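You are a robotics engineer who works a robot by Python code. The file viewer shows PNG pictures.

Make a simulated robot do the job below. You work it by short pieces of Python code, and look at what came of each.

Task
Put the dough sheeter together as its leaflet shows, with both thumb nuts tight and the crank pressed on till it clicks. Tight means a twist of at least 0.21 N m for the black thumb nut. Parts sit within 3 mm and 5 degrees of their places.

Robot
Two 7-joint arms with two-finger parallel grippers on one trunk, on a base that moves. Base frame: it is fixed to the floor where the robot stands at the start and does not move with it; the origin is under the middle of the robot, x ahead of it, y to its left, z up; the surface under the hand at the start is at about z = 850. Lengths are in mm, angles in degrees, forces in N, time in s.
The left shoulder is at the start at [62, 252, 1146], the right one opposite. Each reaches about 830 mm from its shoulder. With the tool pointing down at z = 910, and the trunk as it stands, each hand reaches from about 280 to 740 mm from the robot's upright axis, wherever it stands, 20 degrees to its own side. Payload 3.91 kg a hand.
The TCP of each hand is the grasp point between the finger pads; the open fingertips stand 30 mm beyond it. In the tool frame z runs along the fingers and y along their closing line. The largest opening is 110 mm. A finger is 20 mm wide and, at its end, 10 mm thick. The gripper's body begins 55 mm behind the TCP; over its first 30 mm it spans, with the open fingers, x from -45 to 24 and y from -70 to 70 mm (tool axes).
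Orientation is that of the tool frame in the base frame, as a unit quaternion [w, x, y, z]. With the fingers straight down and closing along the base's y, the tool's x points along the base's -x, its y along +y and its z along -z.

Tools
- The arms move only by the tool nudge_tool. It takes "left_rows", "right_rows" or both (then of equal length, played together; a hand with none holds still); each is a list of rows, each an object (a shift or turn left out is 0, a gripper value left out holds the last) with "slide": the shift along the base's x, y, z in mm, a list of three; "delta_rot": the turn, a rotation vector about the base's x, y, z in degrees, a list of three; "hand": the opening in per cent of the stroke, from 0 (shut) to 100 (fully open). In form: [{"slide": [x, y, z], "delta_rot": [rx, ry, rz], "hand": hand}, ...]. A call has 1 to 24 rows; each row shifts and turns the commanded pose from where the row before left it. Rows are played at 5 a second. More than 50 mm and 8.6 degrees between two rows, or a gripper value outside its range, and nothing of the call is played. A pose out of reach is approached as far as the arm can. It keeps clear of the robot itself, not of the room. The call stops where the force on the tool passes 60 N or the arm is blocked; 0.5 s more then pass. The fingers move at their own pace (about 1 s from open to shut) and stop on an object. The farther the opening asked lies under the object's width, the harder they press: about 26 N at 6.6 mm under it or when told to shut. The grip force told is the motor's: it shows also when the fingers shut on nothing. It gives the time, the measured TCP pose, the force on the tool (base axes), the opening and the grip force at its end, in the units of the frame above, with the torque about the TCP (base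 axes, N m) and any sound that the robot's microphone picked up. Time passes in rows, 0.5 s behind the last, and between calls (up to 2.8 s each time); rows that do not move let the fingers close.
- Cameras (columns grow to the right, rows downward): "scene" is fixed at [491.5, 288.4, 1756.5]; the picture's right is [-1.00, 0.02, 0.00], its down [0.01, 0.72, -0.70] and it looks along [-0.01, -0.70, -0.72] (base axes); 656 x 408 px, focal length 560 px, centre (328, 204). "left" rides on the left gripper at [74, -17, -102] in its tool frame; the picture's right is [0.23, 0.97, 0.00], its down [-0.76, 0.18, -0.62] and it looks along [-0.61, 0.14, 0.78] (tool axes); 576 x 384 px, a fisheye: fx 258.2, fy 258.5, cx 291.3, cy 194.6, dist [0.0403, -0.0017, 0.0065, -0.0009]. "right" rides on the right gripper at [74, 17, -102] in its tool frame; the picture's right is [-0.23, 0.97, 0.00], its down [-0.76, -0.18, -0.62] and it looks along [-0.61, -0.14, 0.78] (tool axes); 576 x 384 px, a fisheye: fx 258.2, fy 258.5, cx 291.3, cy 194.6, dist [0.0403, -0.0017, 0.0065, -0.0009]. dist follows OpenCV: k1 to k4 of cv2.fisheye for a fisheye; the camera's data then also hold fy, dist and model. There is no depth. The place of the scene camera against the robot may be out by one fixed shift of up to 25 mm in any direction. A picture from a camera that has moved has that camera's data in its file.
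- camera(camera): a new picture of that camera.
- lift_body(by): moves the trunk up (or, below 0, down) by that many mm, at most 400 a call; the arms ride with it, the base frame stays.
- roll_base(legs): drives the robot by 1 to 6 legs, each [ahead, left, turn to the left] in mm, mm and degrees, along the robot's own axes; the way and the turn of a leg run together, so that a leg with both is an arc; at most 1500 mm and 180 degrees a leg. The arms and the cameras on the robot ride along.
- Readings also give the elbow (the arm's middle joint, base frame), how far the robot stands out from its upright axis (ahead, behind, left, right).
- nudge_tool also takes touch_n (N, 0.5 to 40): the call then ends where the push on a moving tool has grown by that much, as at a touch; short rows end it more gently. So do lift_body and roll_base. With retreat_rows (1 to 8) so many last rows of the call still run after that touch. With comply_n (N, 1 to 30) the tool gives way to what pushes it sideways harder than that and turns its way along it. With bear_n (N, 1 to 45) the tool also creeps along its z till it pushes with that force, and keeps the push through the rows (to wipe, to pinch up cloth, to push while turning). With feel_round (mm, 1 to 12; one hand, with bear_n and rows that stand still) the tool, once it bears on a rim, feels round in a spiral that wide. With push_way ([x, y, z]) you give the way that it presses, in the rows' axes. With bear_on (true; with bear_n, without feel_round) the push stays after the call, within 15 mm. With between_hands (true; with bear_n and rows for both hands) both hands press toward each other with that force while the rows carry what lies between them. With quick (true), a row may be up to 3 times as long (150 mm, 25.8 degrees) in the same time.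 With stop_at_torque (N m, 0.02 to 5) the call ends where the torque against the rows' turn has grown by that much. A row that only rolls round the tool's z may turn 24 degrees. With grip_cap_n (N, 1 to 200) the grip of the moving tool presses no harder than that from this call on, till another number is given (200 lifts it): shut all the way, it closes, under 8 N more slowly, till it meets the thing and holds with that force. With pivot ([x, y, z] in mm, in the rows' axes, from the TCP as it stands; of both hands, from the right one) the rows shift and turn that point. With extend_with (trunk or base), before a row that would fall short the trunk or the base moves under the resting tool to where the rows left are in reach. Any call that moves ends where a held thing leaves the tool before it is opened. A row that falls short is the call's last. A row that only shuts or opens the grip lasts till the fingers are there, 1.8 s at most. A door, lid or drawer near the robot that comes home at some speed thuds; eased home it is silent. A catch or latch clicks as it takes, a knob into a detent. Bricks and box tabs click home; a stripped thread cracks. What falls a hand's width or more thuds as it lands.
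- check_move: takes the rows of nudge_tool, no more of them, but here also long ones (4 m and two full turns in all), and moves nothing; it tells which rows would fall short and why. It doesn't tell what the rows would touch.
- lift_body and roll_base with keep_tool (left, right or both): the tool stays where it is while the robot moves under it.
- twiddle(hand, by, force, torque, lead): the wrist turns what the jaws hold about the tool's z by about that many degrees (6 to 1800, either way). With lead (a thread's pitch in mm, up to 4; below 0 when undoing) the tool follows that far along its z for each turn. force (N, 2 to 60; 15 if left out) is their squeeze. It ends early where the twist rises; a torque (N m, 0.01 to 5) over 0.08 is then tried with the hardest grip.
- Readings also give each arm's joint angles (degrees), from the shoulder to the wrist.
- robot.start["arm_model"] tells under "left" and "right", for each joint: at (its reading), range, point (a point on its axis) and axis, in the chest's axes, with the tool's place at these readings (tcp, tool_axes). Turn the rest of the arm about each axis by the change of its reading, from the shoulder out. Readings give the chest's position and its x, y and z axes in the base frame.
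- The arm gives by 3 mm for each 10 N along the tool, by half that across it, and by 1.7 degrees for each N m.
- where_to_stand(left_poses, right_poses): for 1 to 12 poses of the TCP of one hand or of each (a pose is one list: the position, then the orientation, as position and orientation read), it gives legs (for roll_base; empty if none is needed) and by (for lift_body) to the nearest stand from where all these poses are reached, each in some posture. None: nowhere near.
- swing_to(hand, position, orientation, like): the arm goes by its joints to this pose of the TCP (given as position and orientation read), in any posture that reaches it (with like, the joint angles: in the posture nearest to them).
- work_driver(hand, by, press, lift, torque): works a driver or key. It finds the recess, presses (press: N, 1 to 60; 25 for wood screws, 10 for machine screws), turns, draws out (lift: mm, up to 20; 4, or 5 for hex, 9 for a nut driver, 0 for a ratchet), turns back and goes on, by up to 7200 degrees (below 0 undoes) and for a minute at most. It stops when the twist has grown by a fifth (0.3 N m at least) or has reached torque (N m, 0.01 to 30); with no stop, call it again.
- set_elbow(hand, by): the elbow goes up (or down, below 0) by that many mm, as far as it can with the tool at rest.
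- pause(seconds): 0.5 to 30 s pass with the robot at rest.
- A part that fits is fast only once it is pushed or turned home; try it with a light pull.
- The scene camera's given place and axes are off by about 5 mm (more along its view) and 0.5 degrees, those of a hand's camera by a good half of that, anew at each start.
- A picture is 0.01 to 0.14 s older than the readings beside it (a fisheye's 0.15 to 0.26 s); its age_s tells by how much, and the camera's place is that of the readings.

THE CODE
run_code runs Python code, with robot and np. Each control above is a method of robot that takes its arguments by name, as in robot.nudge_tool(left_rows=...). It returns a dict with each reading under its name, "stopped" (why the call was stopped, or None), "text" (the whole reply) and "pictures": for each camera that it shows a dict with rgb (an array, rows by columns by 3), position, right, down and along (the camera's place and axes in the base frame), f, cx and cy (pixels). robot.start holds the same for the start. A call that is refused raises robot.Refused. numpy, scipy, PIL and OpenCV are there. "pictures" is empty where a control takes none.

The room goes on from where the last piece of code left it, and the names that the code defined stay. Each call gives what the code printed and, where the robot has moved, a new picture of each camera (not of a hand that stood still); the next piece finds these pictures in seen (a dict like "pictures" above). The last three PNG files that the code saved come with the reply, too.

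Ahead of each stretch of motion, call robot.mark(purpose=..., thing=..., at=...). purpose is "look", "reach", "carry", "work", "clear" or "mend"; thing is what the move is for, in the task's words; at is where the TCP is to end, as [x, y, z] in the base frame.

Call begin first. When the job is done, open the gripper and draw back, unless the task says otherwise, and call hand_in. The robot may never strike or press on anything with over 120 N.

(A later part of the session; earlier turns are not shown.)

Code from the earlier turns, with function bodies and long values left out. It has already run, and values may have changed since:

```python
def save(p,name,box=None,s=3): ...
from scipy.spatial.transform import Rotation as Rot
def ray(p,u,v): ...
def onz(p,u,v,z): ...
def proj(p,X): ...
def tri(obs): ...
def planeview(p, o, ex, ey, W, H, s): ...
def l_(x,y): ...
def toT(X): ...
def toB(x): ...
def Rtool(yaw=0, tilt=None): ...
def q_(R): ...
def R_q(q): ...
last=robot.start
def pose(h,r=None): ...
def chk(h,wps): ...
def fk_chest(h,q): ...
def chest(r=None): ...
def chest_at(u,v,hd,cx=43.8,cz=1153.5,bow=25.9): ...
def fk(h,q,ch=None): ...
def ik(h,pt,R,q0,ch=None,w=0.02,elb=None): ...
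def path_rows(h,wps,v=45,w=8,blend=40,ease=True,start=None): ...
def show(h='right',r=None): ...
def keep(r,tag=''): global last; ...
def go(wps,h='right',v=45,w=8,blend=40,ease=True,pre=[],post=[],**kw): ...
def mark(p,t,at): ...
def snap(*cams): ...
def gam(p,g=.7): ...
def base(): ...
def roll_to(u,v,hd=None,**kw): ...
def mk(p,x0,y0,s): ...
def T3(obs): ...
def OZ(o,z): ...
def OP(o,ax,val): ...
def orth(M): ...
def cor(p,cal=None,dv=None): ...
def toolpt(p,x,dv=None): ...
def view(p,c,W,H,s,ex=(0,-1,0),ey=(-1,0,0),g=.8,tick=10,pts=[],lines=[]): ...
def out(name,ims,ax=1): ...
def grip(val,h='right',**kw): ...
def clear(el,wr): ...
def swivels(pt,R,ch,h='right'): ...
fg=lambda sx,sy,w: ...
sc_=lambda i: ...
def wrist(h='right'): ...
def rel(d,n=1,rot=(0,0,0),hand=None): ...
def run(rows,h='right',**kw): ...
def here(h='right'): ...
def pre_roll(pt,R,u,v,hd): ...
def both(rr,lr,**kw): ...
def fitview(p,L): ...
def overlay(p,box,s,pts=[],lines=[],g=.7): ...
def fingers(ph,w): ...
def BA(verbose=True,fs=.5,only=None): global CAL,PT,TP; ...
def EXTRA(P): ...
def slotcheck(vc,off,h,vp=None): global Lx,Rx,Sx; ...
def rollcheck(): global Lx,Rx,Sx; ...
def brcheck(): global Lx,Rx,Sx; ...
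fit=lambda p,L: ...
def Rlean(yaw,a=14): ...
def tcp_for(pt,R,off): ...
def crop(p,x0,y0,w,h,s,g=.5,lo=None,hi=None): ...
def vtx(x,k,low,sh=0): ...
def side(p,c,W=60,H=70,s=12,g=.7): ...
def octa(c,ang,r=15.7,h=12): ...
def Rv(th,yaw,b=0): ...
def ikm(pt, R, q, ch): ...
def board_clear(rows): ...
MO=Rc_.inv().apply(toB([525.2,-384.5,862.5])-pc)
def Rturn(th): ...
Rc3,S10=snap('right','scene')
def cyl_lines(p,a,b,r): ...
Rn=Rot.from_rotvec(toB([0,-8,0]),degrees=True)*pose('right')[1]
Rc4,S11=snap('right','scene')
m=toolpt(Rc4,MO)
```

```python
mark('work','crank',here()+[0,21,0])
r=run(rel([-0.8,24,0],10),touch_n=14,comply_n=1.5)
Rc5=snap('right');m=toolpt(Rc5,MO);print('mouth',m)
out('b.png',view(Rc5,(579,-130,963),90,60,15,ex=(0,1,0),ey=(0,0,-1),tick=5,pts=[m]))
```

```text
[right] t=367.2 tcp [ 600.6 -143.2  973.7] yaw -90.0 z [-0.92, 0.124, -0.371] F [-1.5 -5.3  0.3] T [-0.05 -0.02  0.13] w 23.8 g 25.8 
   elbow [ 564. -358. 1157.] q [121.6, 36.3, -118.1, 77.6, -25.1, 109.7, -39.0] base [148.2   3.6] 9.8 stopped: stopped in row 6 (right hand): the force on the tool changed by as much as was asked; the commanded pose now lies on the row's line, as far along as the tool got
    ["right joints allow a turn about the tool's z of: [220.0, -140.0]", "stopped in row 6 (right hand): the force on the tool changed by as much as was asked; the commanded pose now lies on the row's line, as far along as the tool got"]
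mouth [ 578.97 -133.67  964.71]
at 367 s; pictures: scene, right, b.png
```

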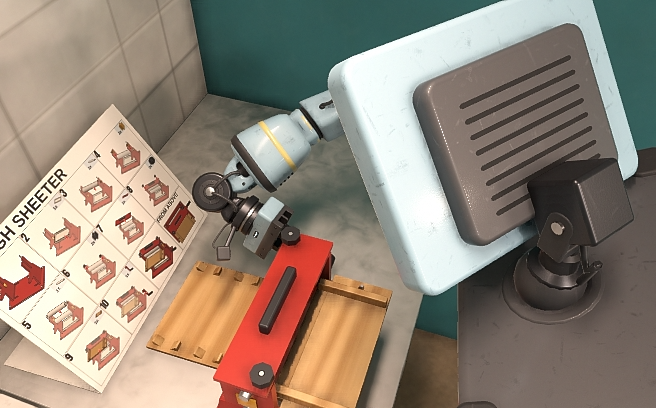

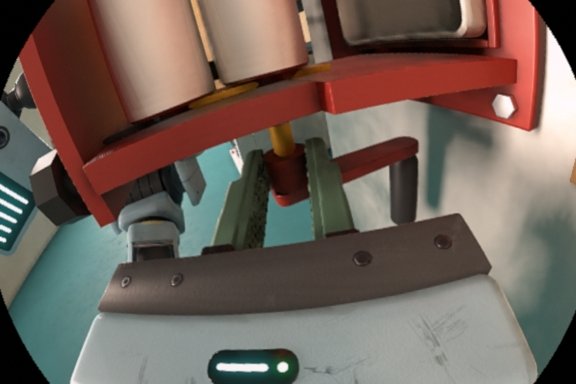

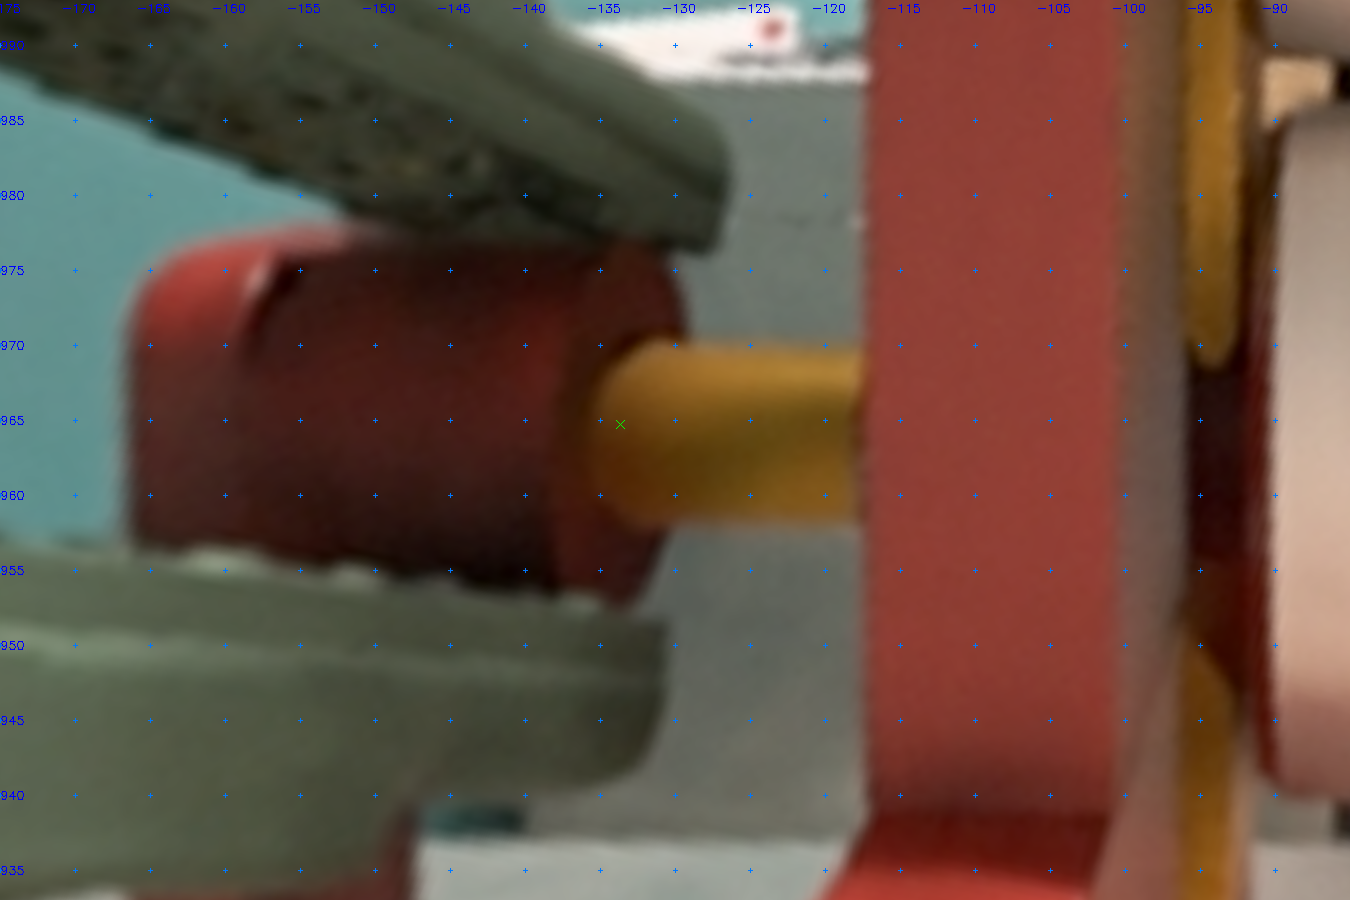

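```python
def avg(c,n=6):
    L=[snap(c) for _ in range(n)];a=dict(L[0]);a['rgb']=np.mean([s['rgb'] for s in L],0).round().astype(np.uint8);return a
Rc5a=avg('right')
out('a.png',[crop(Rc3,258,112,56,56,9,.6,0,200),crop(Rc4,258,112,56,56,9,.6,0,200),crop(Rc5a,258,112,56,56,9,.6,0,200)])
```

```text
at 367 s; pictures: a.png
```

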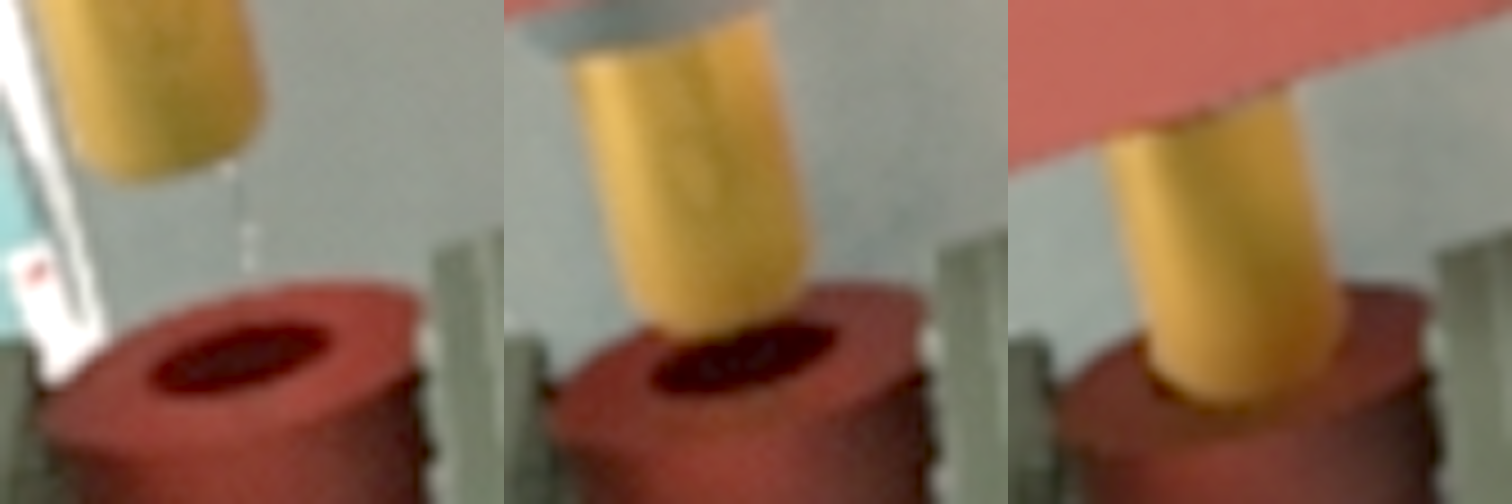

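```python
run(rel([2.2,-0.8,0.3],1))
r=run([{}]*4,bear_n=22,feel_round=3,push_way=[float(a) for a in toB([0,1,0])])
Rc6=snap('right');m=toolpt(Rc6,MO);print('mouth',m)
out('b.png',view(Rc6,(580,-130,963),90,60,15,ex=(0,1,0),ey=(0,0,-1),tick=5,pts=[m]))
```

```text
[right] t=367.9 tcp [ 602.5 -142.8  975.5] yaw -90.0 z [-0.918, 0.13, -0.374] F [-0.3  0.2 -0.9] T [ 0.06 -0.02 -0.01] w 23.8 g 25.9 
   elbow [ 564. -358. 1157.] q [121.6, 36.2, -117.9, 77.2, -25.0, 109.8, -39.1] base [148.2   3.5] 9.8 stopped: None
    ["right joints allow a turn about the tool's z of: [220.0, -140.0]"]
[right] t=373.6 tcp [ 602.9 -121.5  974.7] yaw -90.2 z [-0.92, 0.014, -0.392] F [-2.  -2.7 -1.2] T [-0.1  -0.12  0.27] w 23.8 g 25.7 
   elbow [ 574. -326. 1156.] q [121.1, 30.7, -117.0, 74.9, -27.3, 112.3, -38.4] base [148.2   3.7] 9.8 stopped: stopped in row 4 (right hand): it sank and bears again, or is held from two sides; the commanded pose is now the measured one
    ['left_mean force: [-0.05, -0.03, -0.01]', 'right_mean force: [-3.12, -6.57, -2.47]', "right joints allow a turn about the tool's z of: [220.0, -140.0]", 'the right tool went since the first touch: [1.5, 4.9, -0.3]', 'heard: snap', 'stopped in row 4 (right hand): it sank and bears again, or is held from two sides; the commanded pose is now the measured one']
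mouth [ 580.62 -114.62  964.94]
at 374 s; pictures: scene, right, b.png
```

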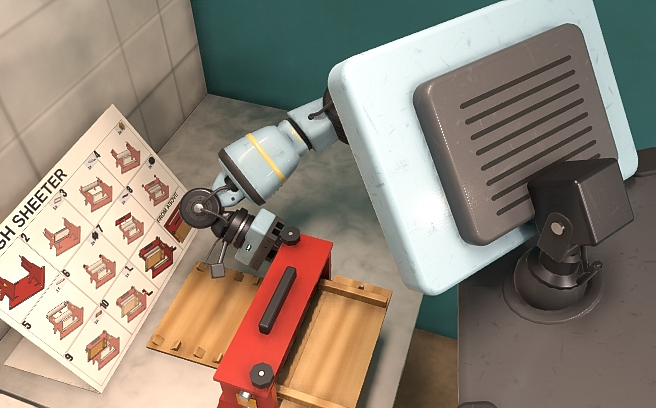

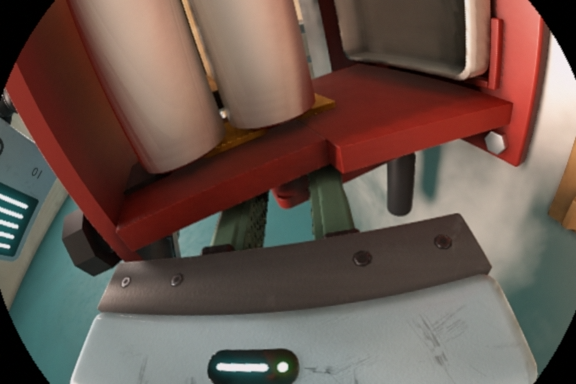

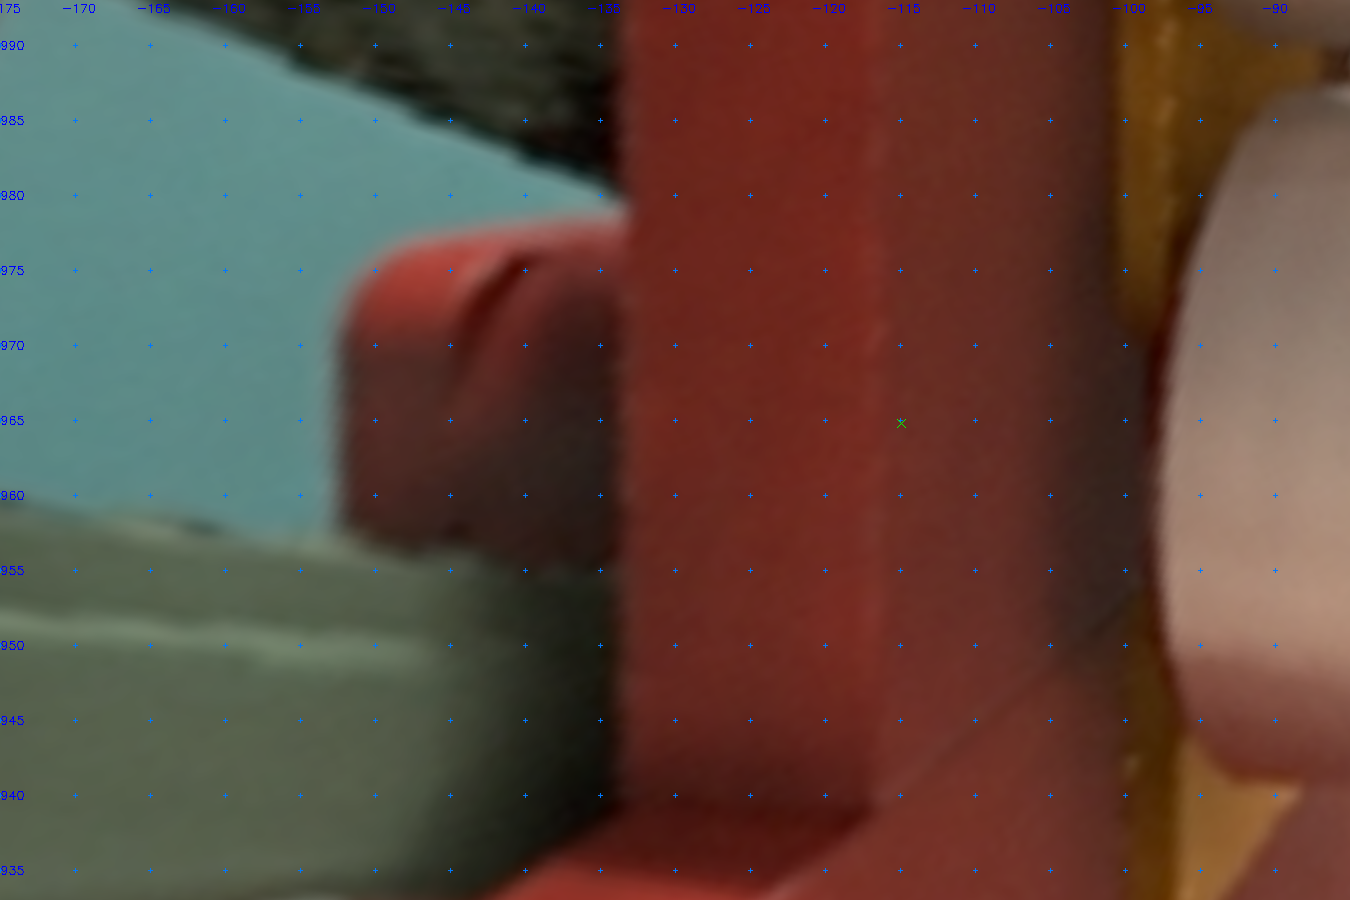

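```python
mark('work','crank',here()+[0,-3,0])
r=run(rel([0,-8,0],6),touch_n=8)
Rc7=snap('right');print(cor(Rc6)['position'],cor(Rc7)['position'])
out('b.png',[view(p,(580,-130,963),90,50,13,ex=(0,1,0),ey=(0,0,-1),tick=5) for p in (Rc6,Rc7)],0)
```

```text
[right] t=375.3 tcp [ 601.9 -122.6  973.9] yaw -89.9 z [-0.92, 0.025, -0.391] F [-1.5  3.7 -1.2] T [ 0.02 -0.08  0.  ] w 23.8 g 26.0 
   elbow [ 569. -331. 1158.] q [120.9, 31.2, -116.8, 75.1, -27.2, 112.1, -38.3] base [148.2   3.4] 9.8 stopped: stopped in row 6 (right hand): the force on the tool changed by as much as was asked; the commanded pose now lies on the row's line, as far along as the tool got
    ["right joints allow a turn about the tool's z of: [220.0, -140.0]", "stopped in row 6 (right hand): the force on the tool changed by as much as was asked; the commanded pose now lies on the row's line, as far along as the tool got"]
[702.78 -49.86 995.85] [702.46 -52.01 995.41]
at 375 s; pictures: scene, b.png
```

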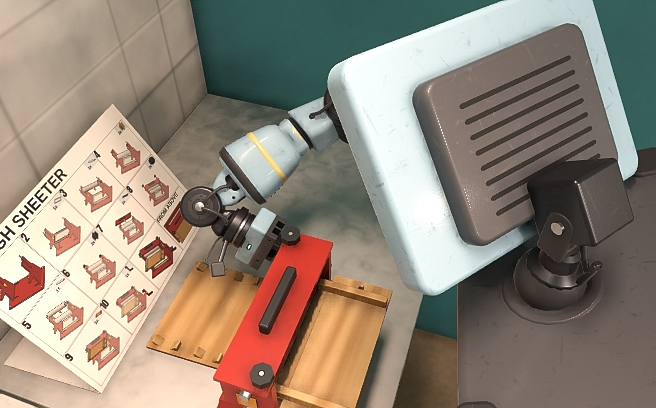

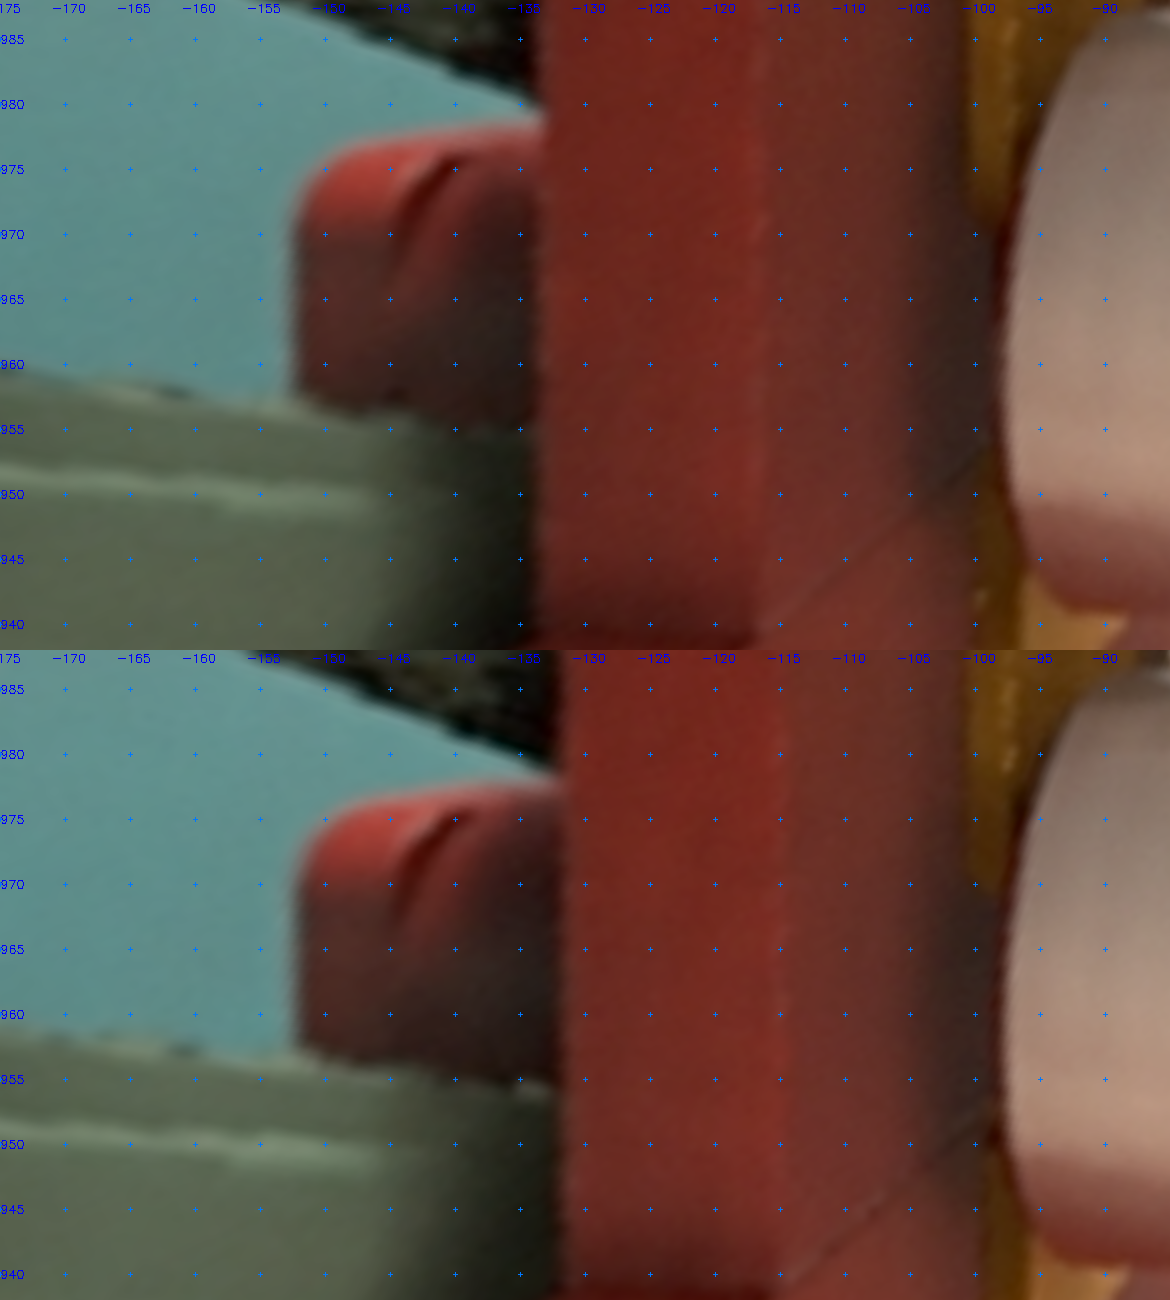

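```python
endp=np.array([680,-205,1060.]);mark('clear','crank',endp)
run(rel([0,2.5,0],1)+[{'hand':32}])
p0,R0=pose('right');back=here()-toT(R0.apply([0,0,48]))+[0,-1,0]
go([(back,R0,32),((668,-165,1020),Rv(56,-90,12),32),(endp,Rv(44,-90,24),70)],v=30,w=7,blend=14)
Re,Se,Le=avg('right'),avg('scene'),avg('left')
save(gam(Re),'a.png',(130,0,460,250),4)
save(gam(Se),'b.png',(190,190,420,408),5)
save(gam(Le),'c.png',(140,0,350,160),6)
```

```text
[right] t=376.0 tcp [ 603.3 -120.7  975.7] yaw -90.1 z [-0.92, 0.023, -0.39] F [ 0.6 -0.6 -0.8] T [ 0.01 -0.02 -0.02] w 35.7 g 0.4 
   elbow [ 574. -332. 1157.] q [120.8, 30.9, -116.6, 74.8, -27.3, 112.3, -38.3] base [148.3   3.4] 9.8 stopped: None
    ["right joints allow a turn about the tool's z of: [220.0, -140.0]"]
[right] t=378.2 tcp [ 679.  -206.1 1059.3] yaw -89.6 z [-0.636, 0.403, -0.658] F [-0.2 -0.6 -0.2] T [ 0.07 -0.02  0.02] w 76.6 g 0.1 
   elbow [ 524. -410. 1233.] q [140.4, 45.1, -126.1, 73.0, -25.0, 102.1, -50.1] base [148.2   3.4] 9.8 stopped: None
    ["right joints allow a turn about the tool's z of: [230.0, -140.0]"]
at 378 s; pictures: scene, right, a.png, b.png, c.png
```

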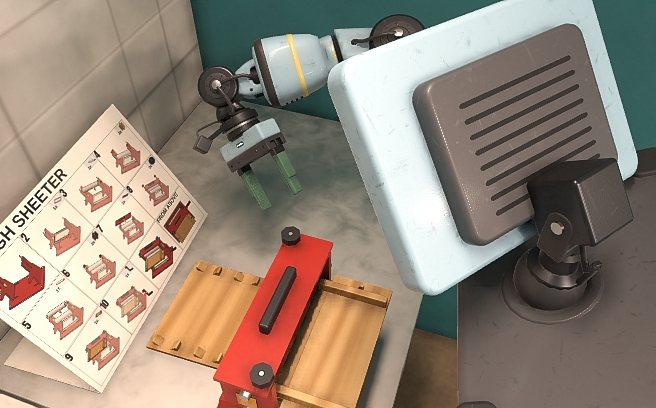

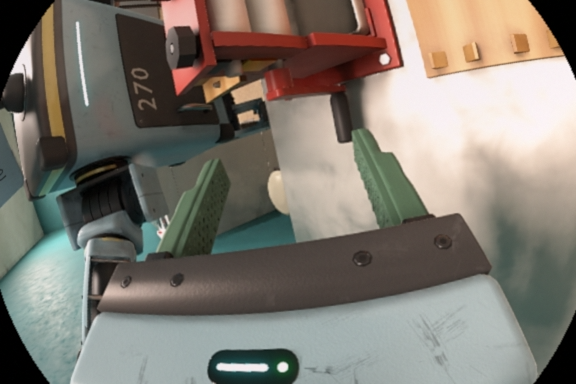

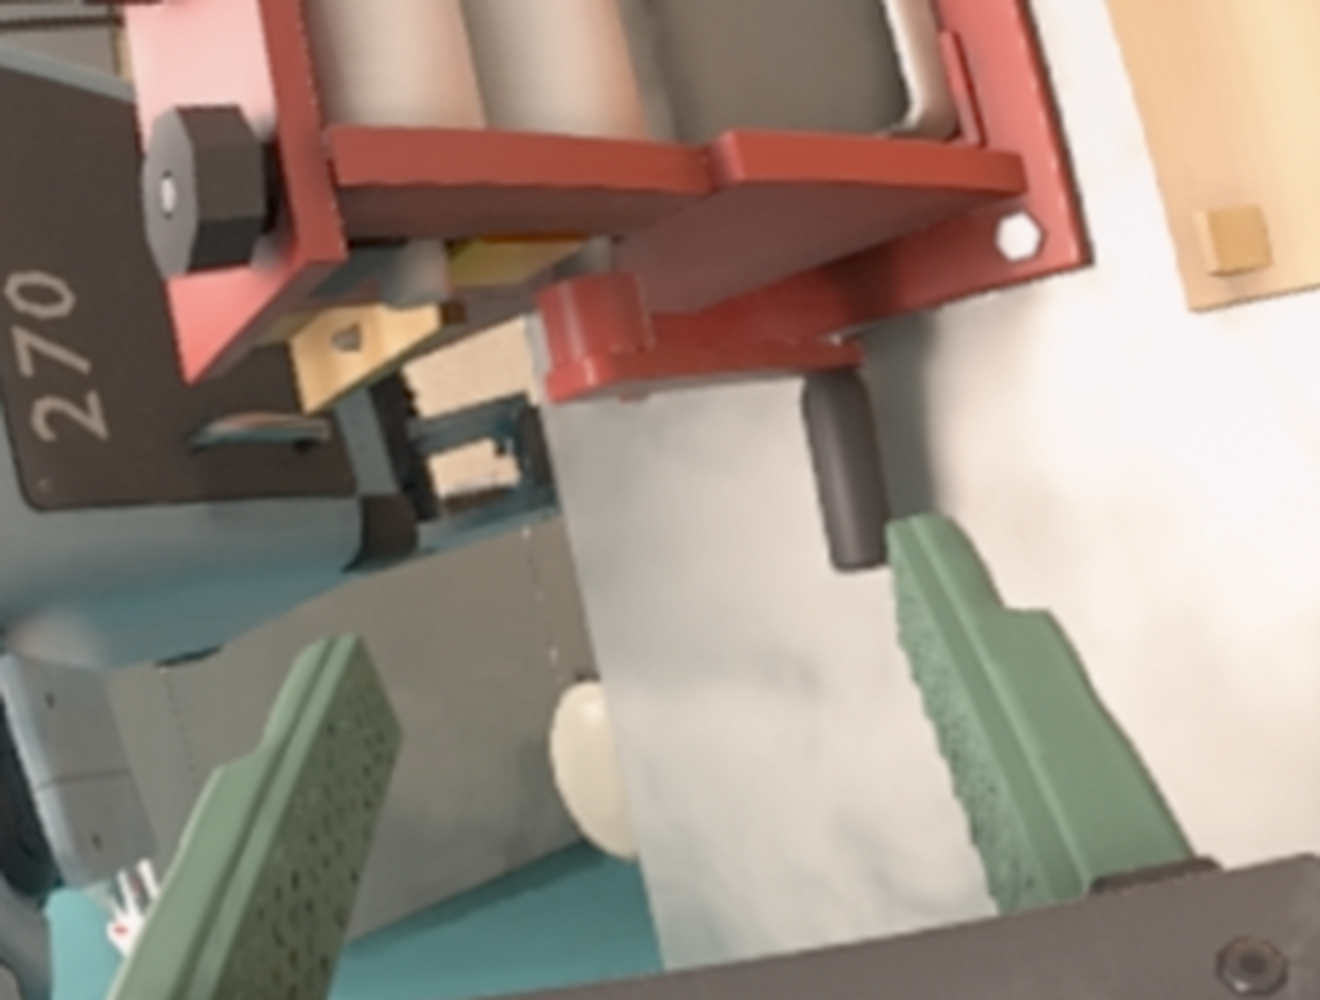

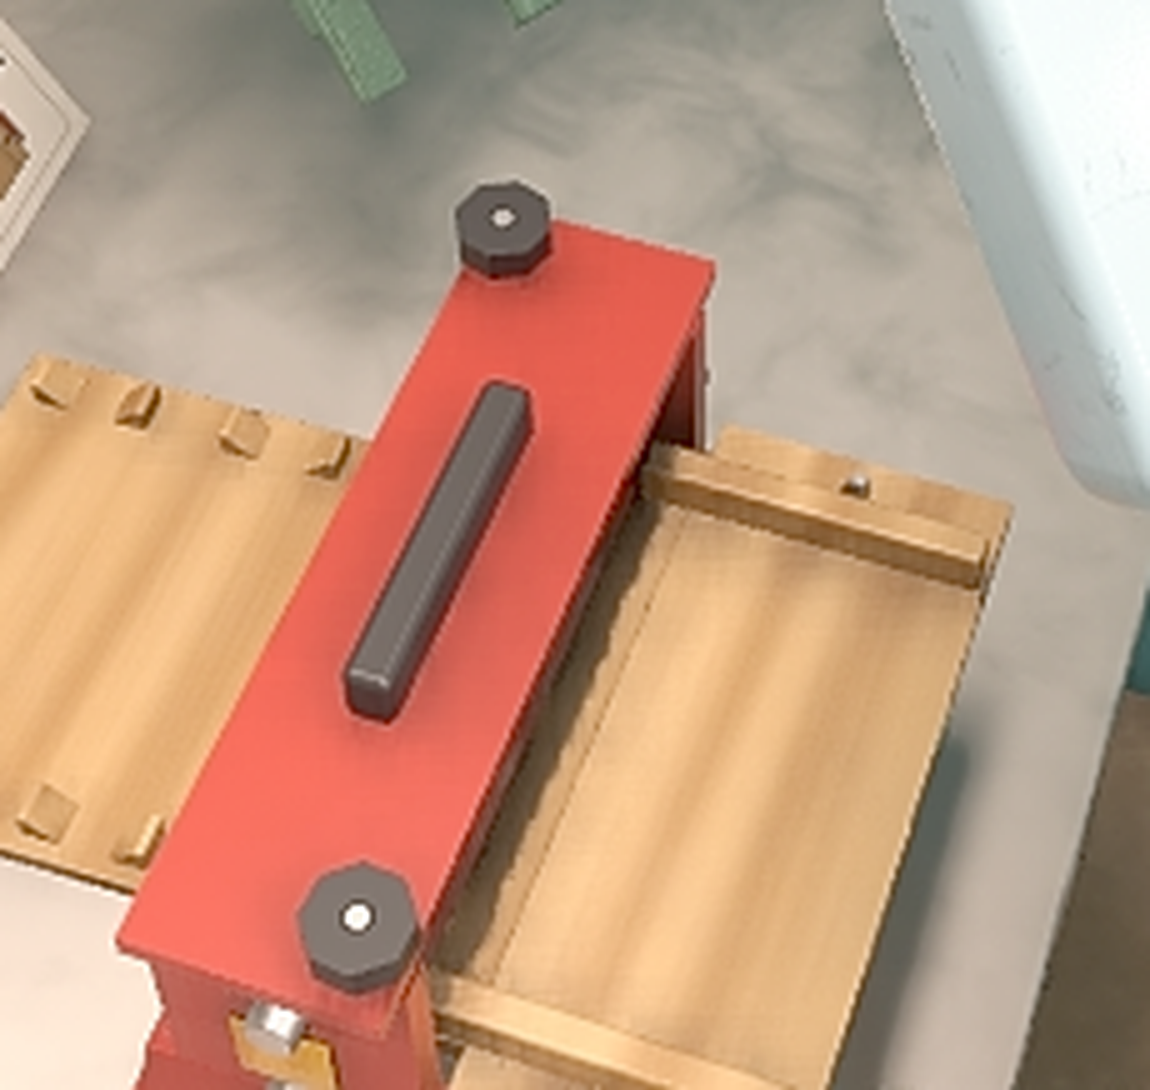

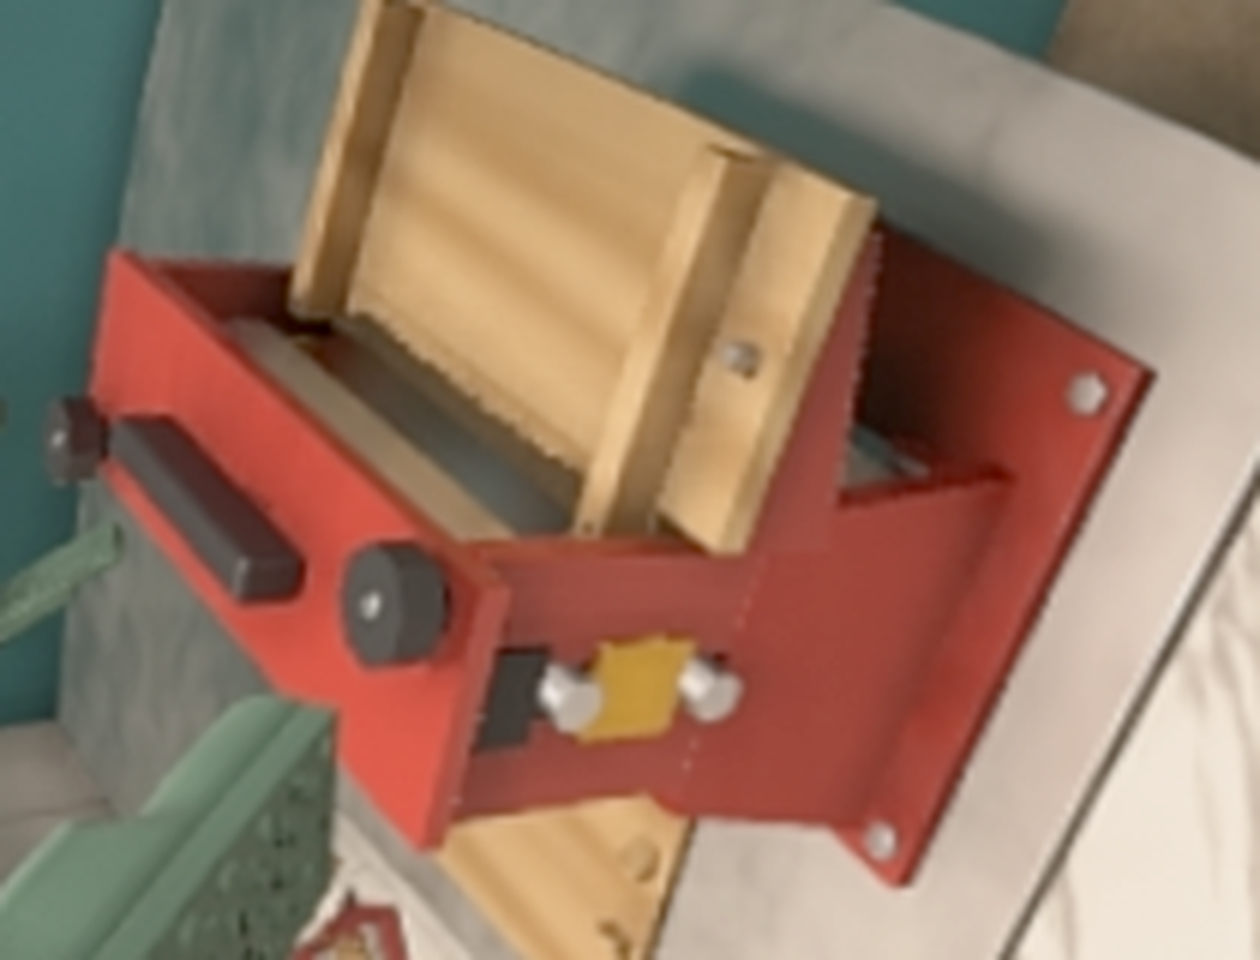

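```python
out('a.png',[view(Re,(580,-150,960),130,210,4.5,ex=(0,1,0),ey=(0,0,-1)),view(Re,(560,-143,960),150,210,4.5,ex=(1,0,0),ey=(0,0,-1))])
out('b.png',view(Se,(490,10,979),300,150,4.6,pts=[(485.9,-101.6,988)]))
print(last['left_gripper_width'],last['right_gripper_width'])
```

```text
110.1 76.6
at 378 s; pictures: a.png, b.png
```

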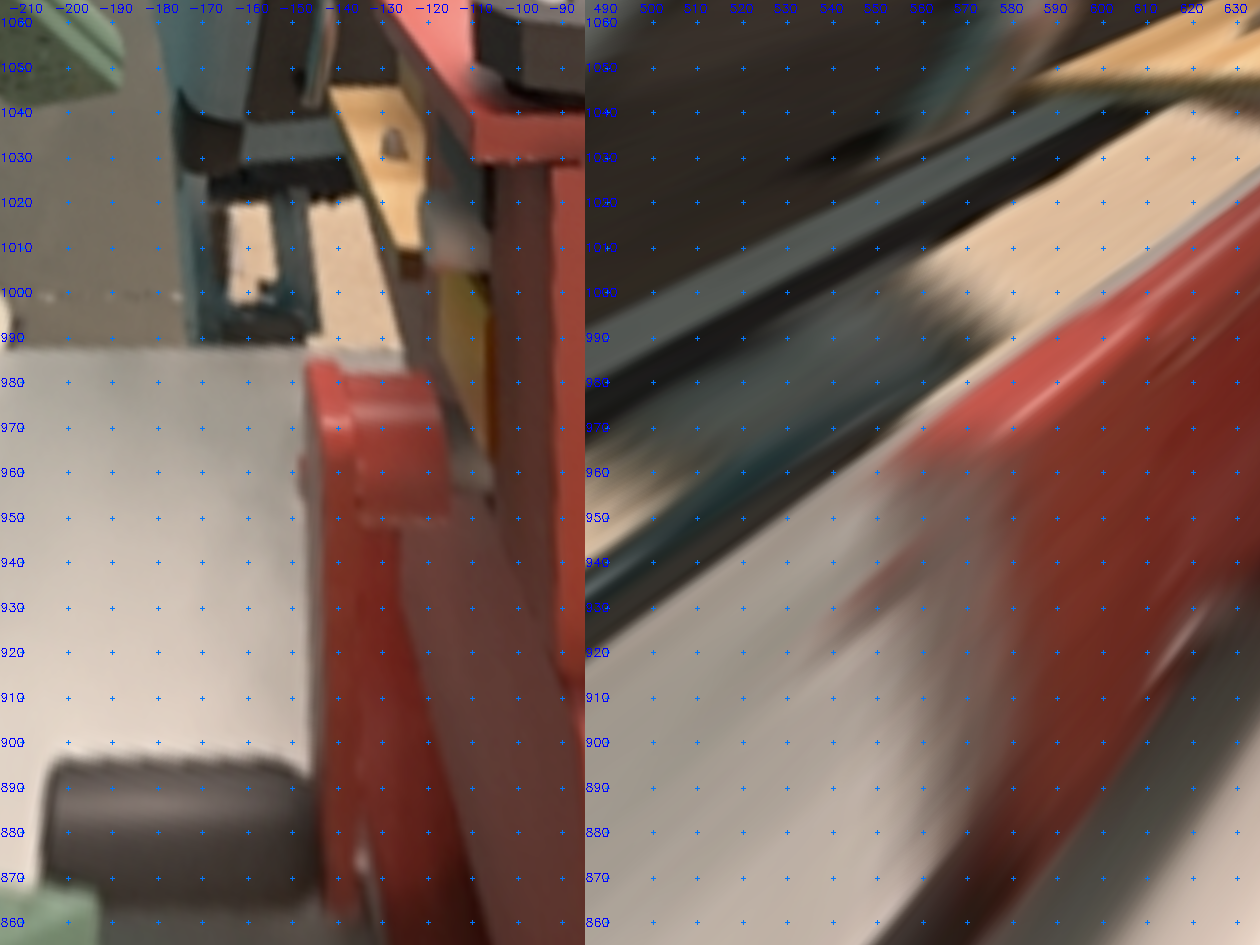

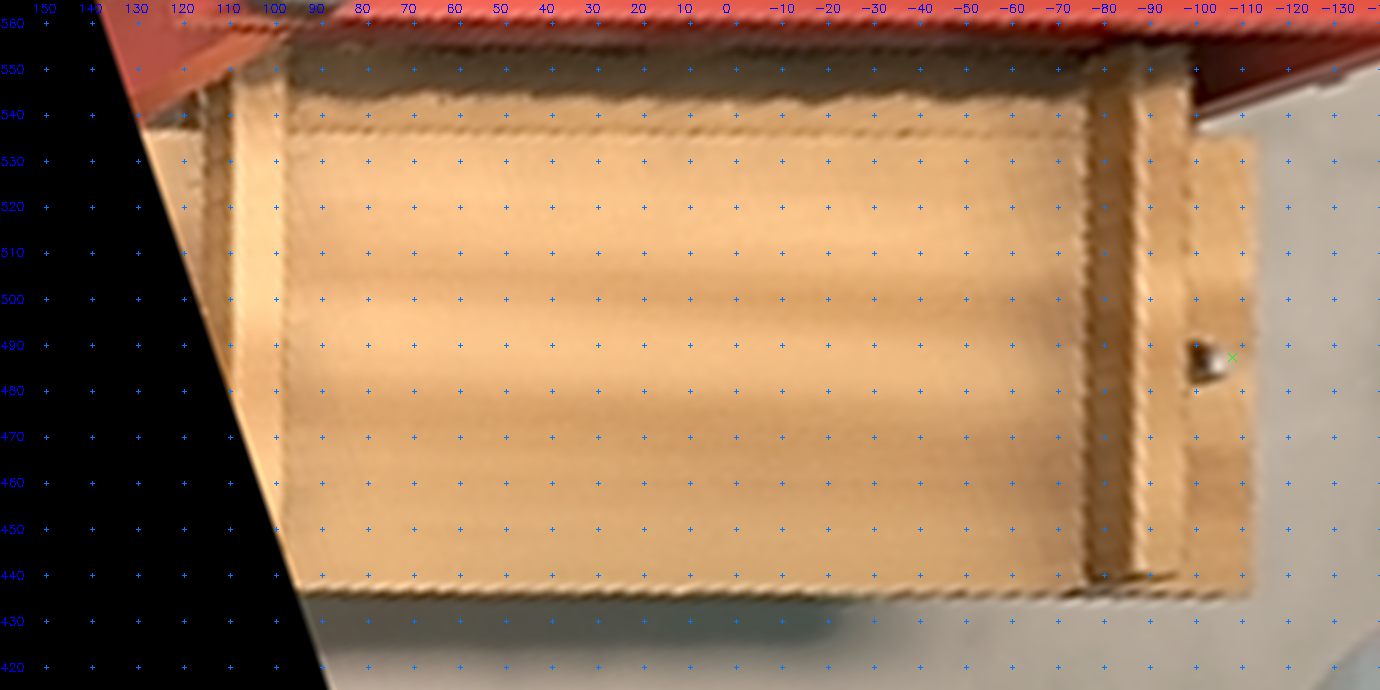

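Request:
hand_in()

```text
Handed in.
```

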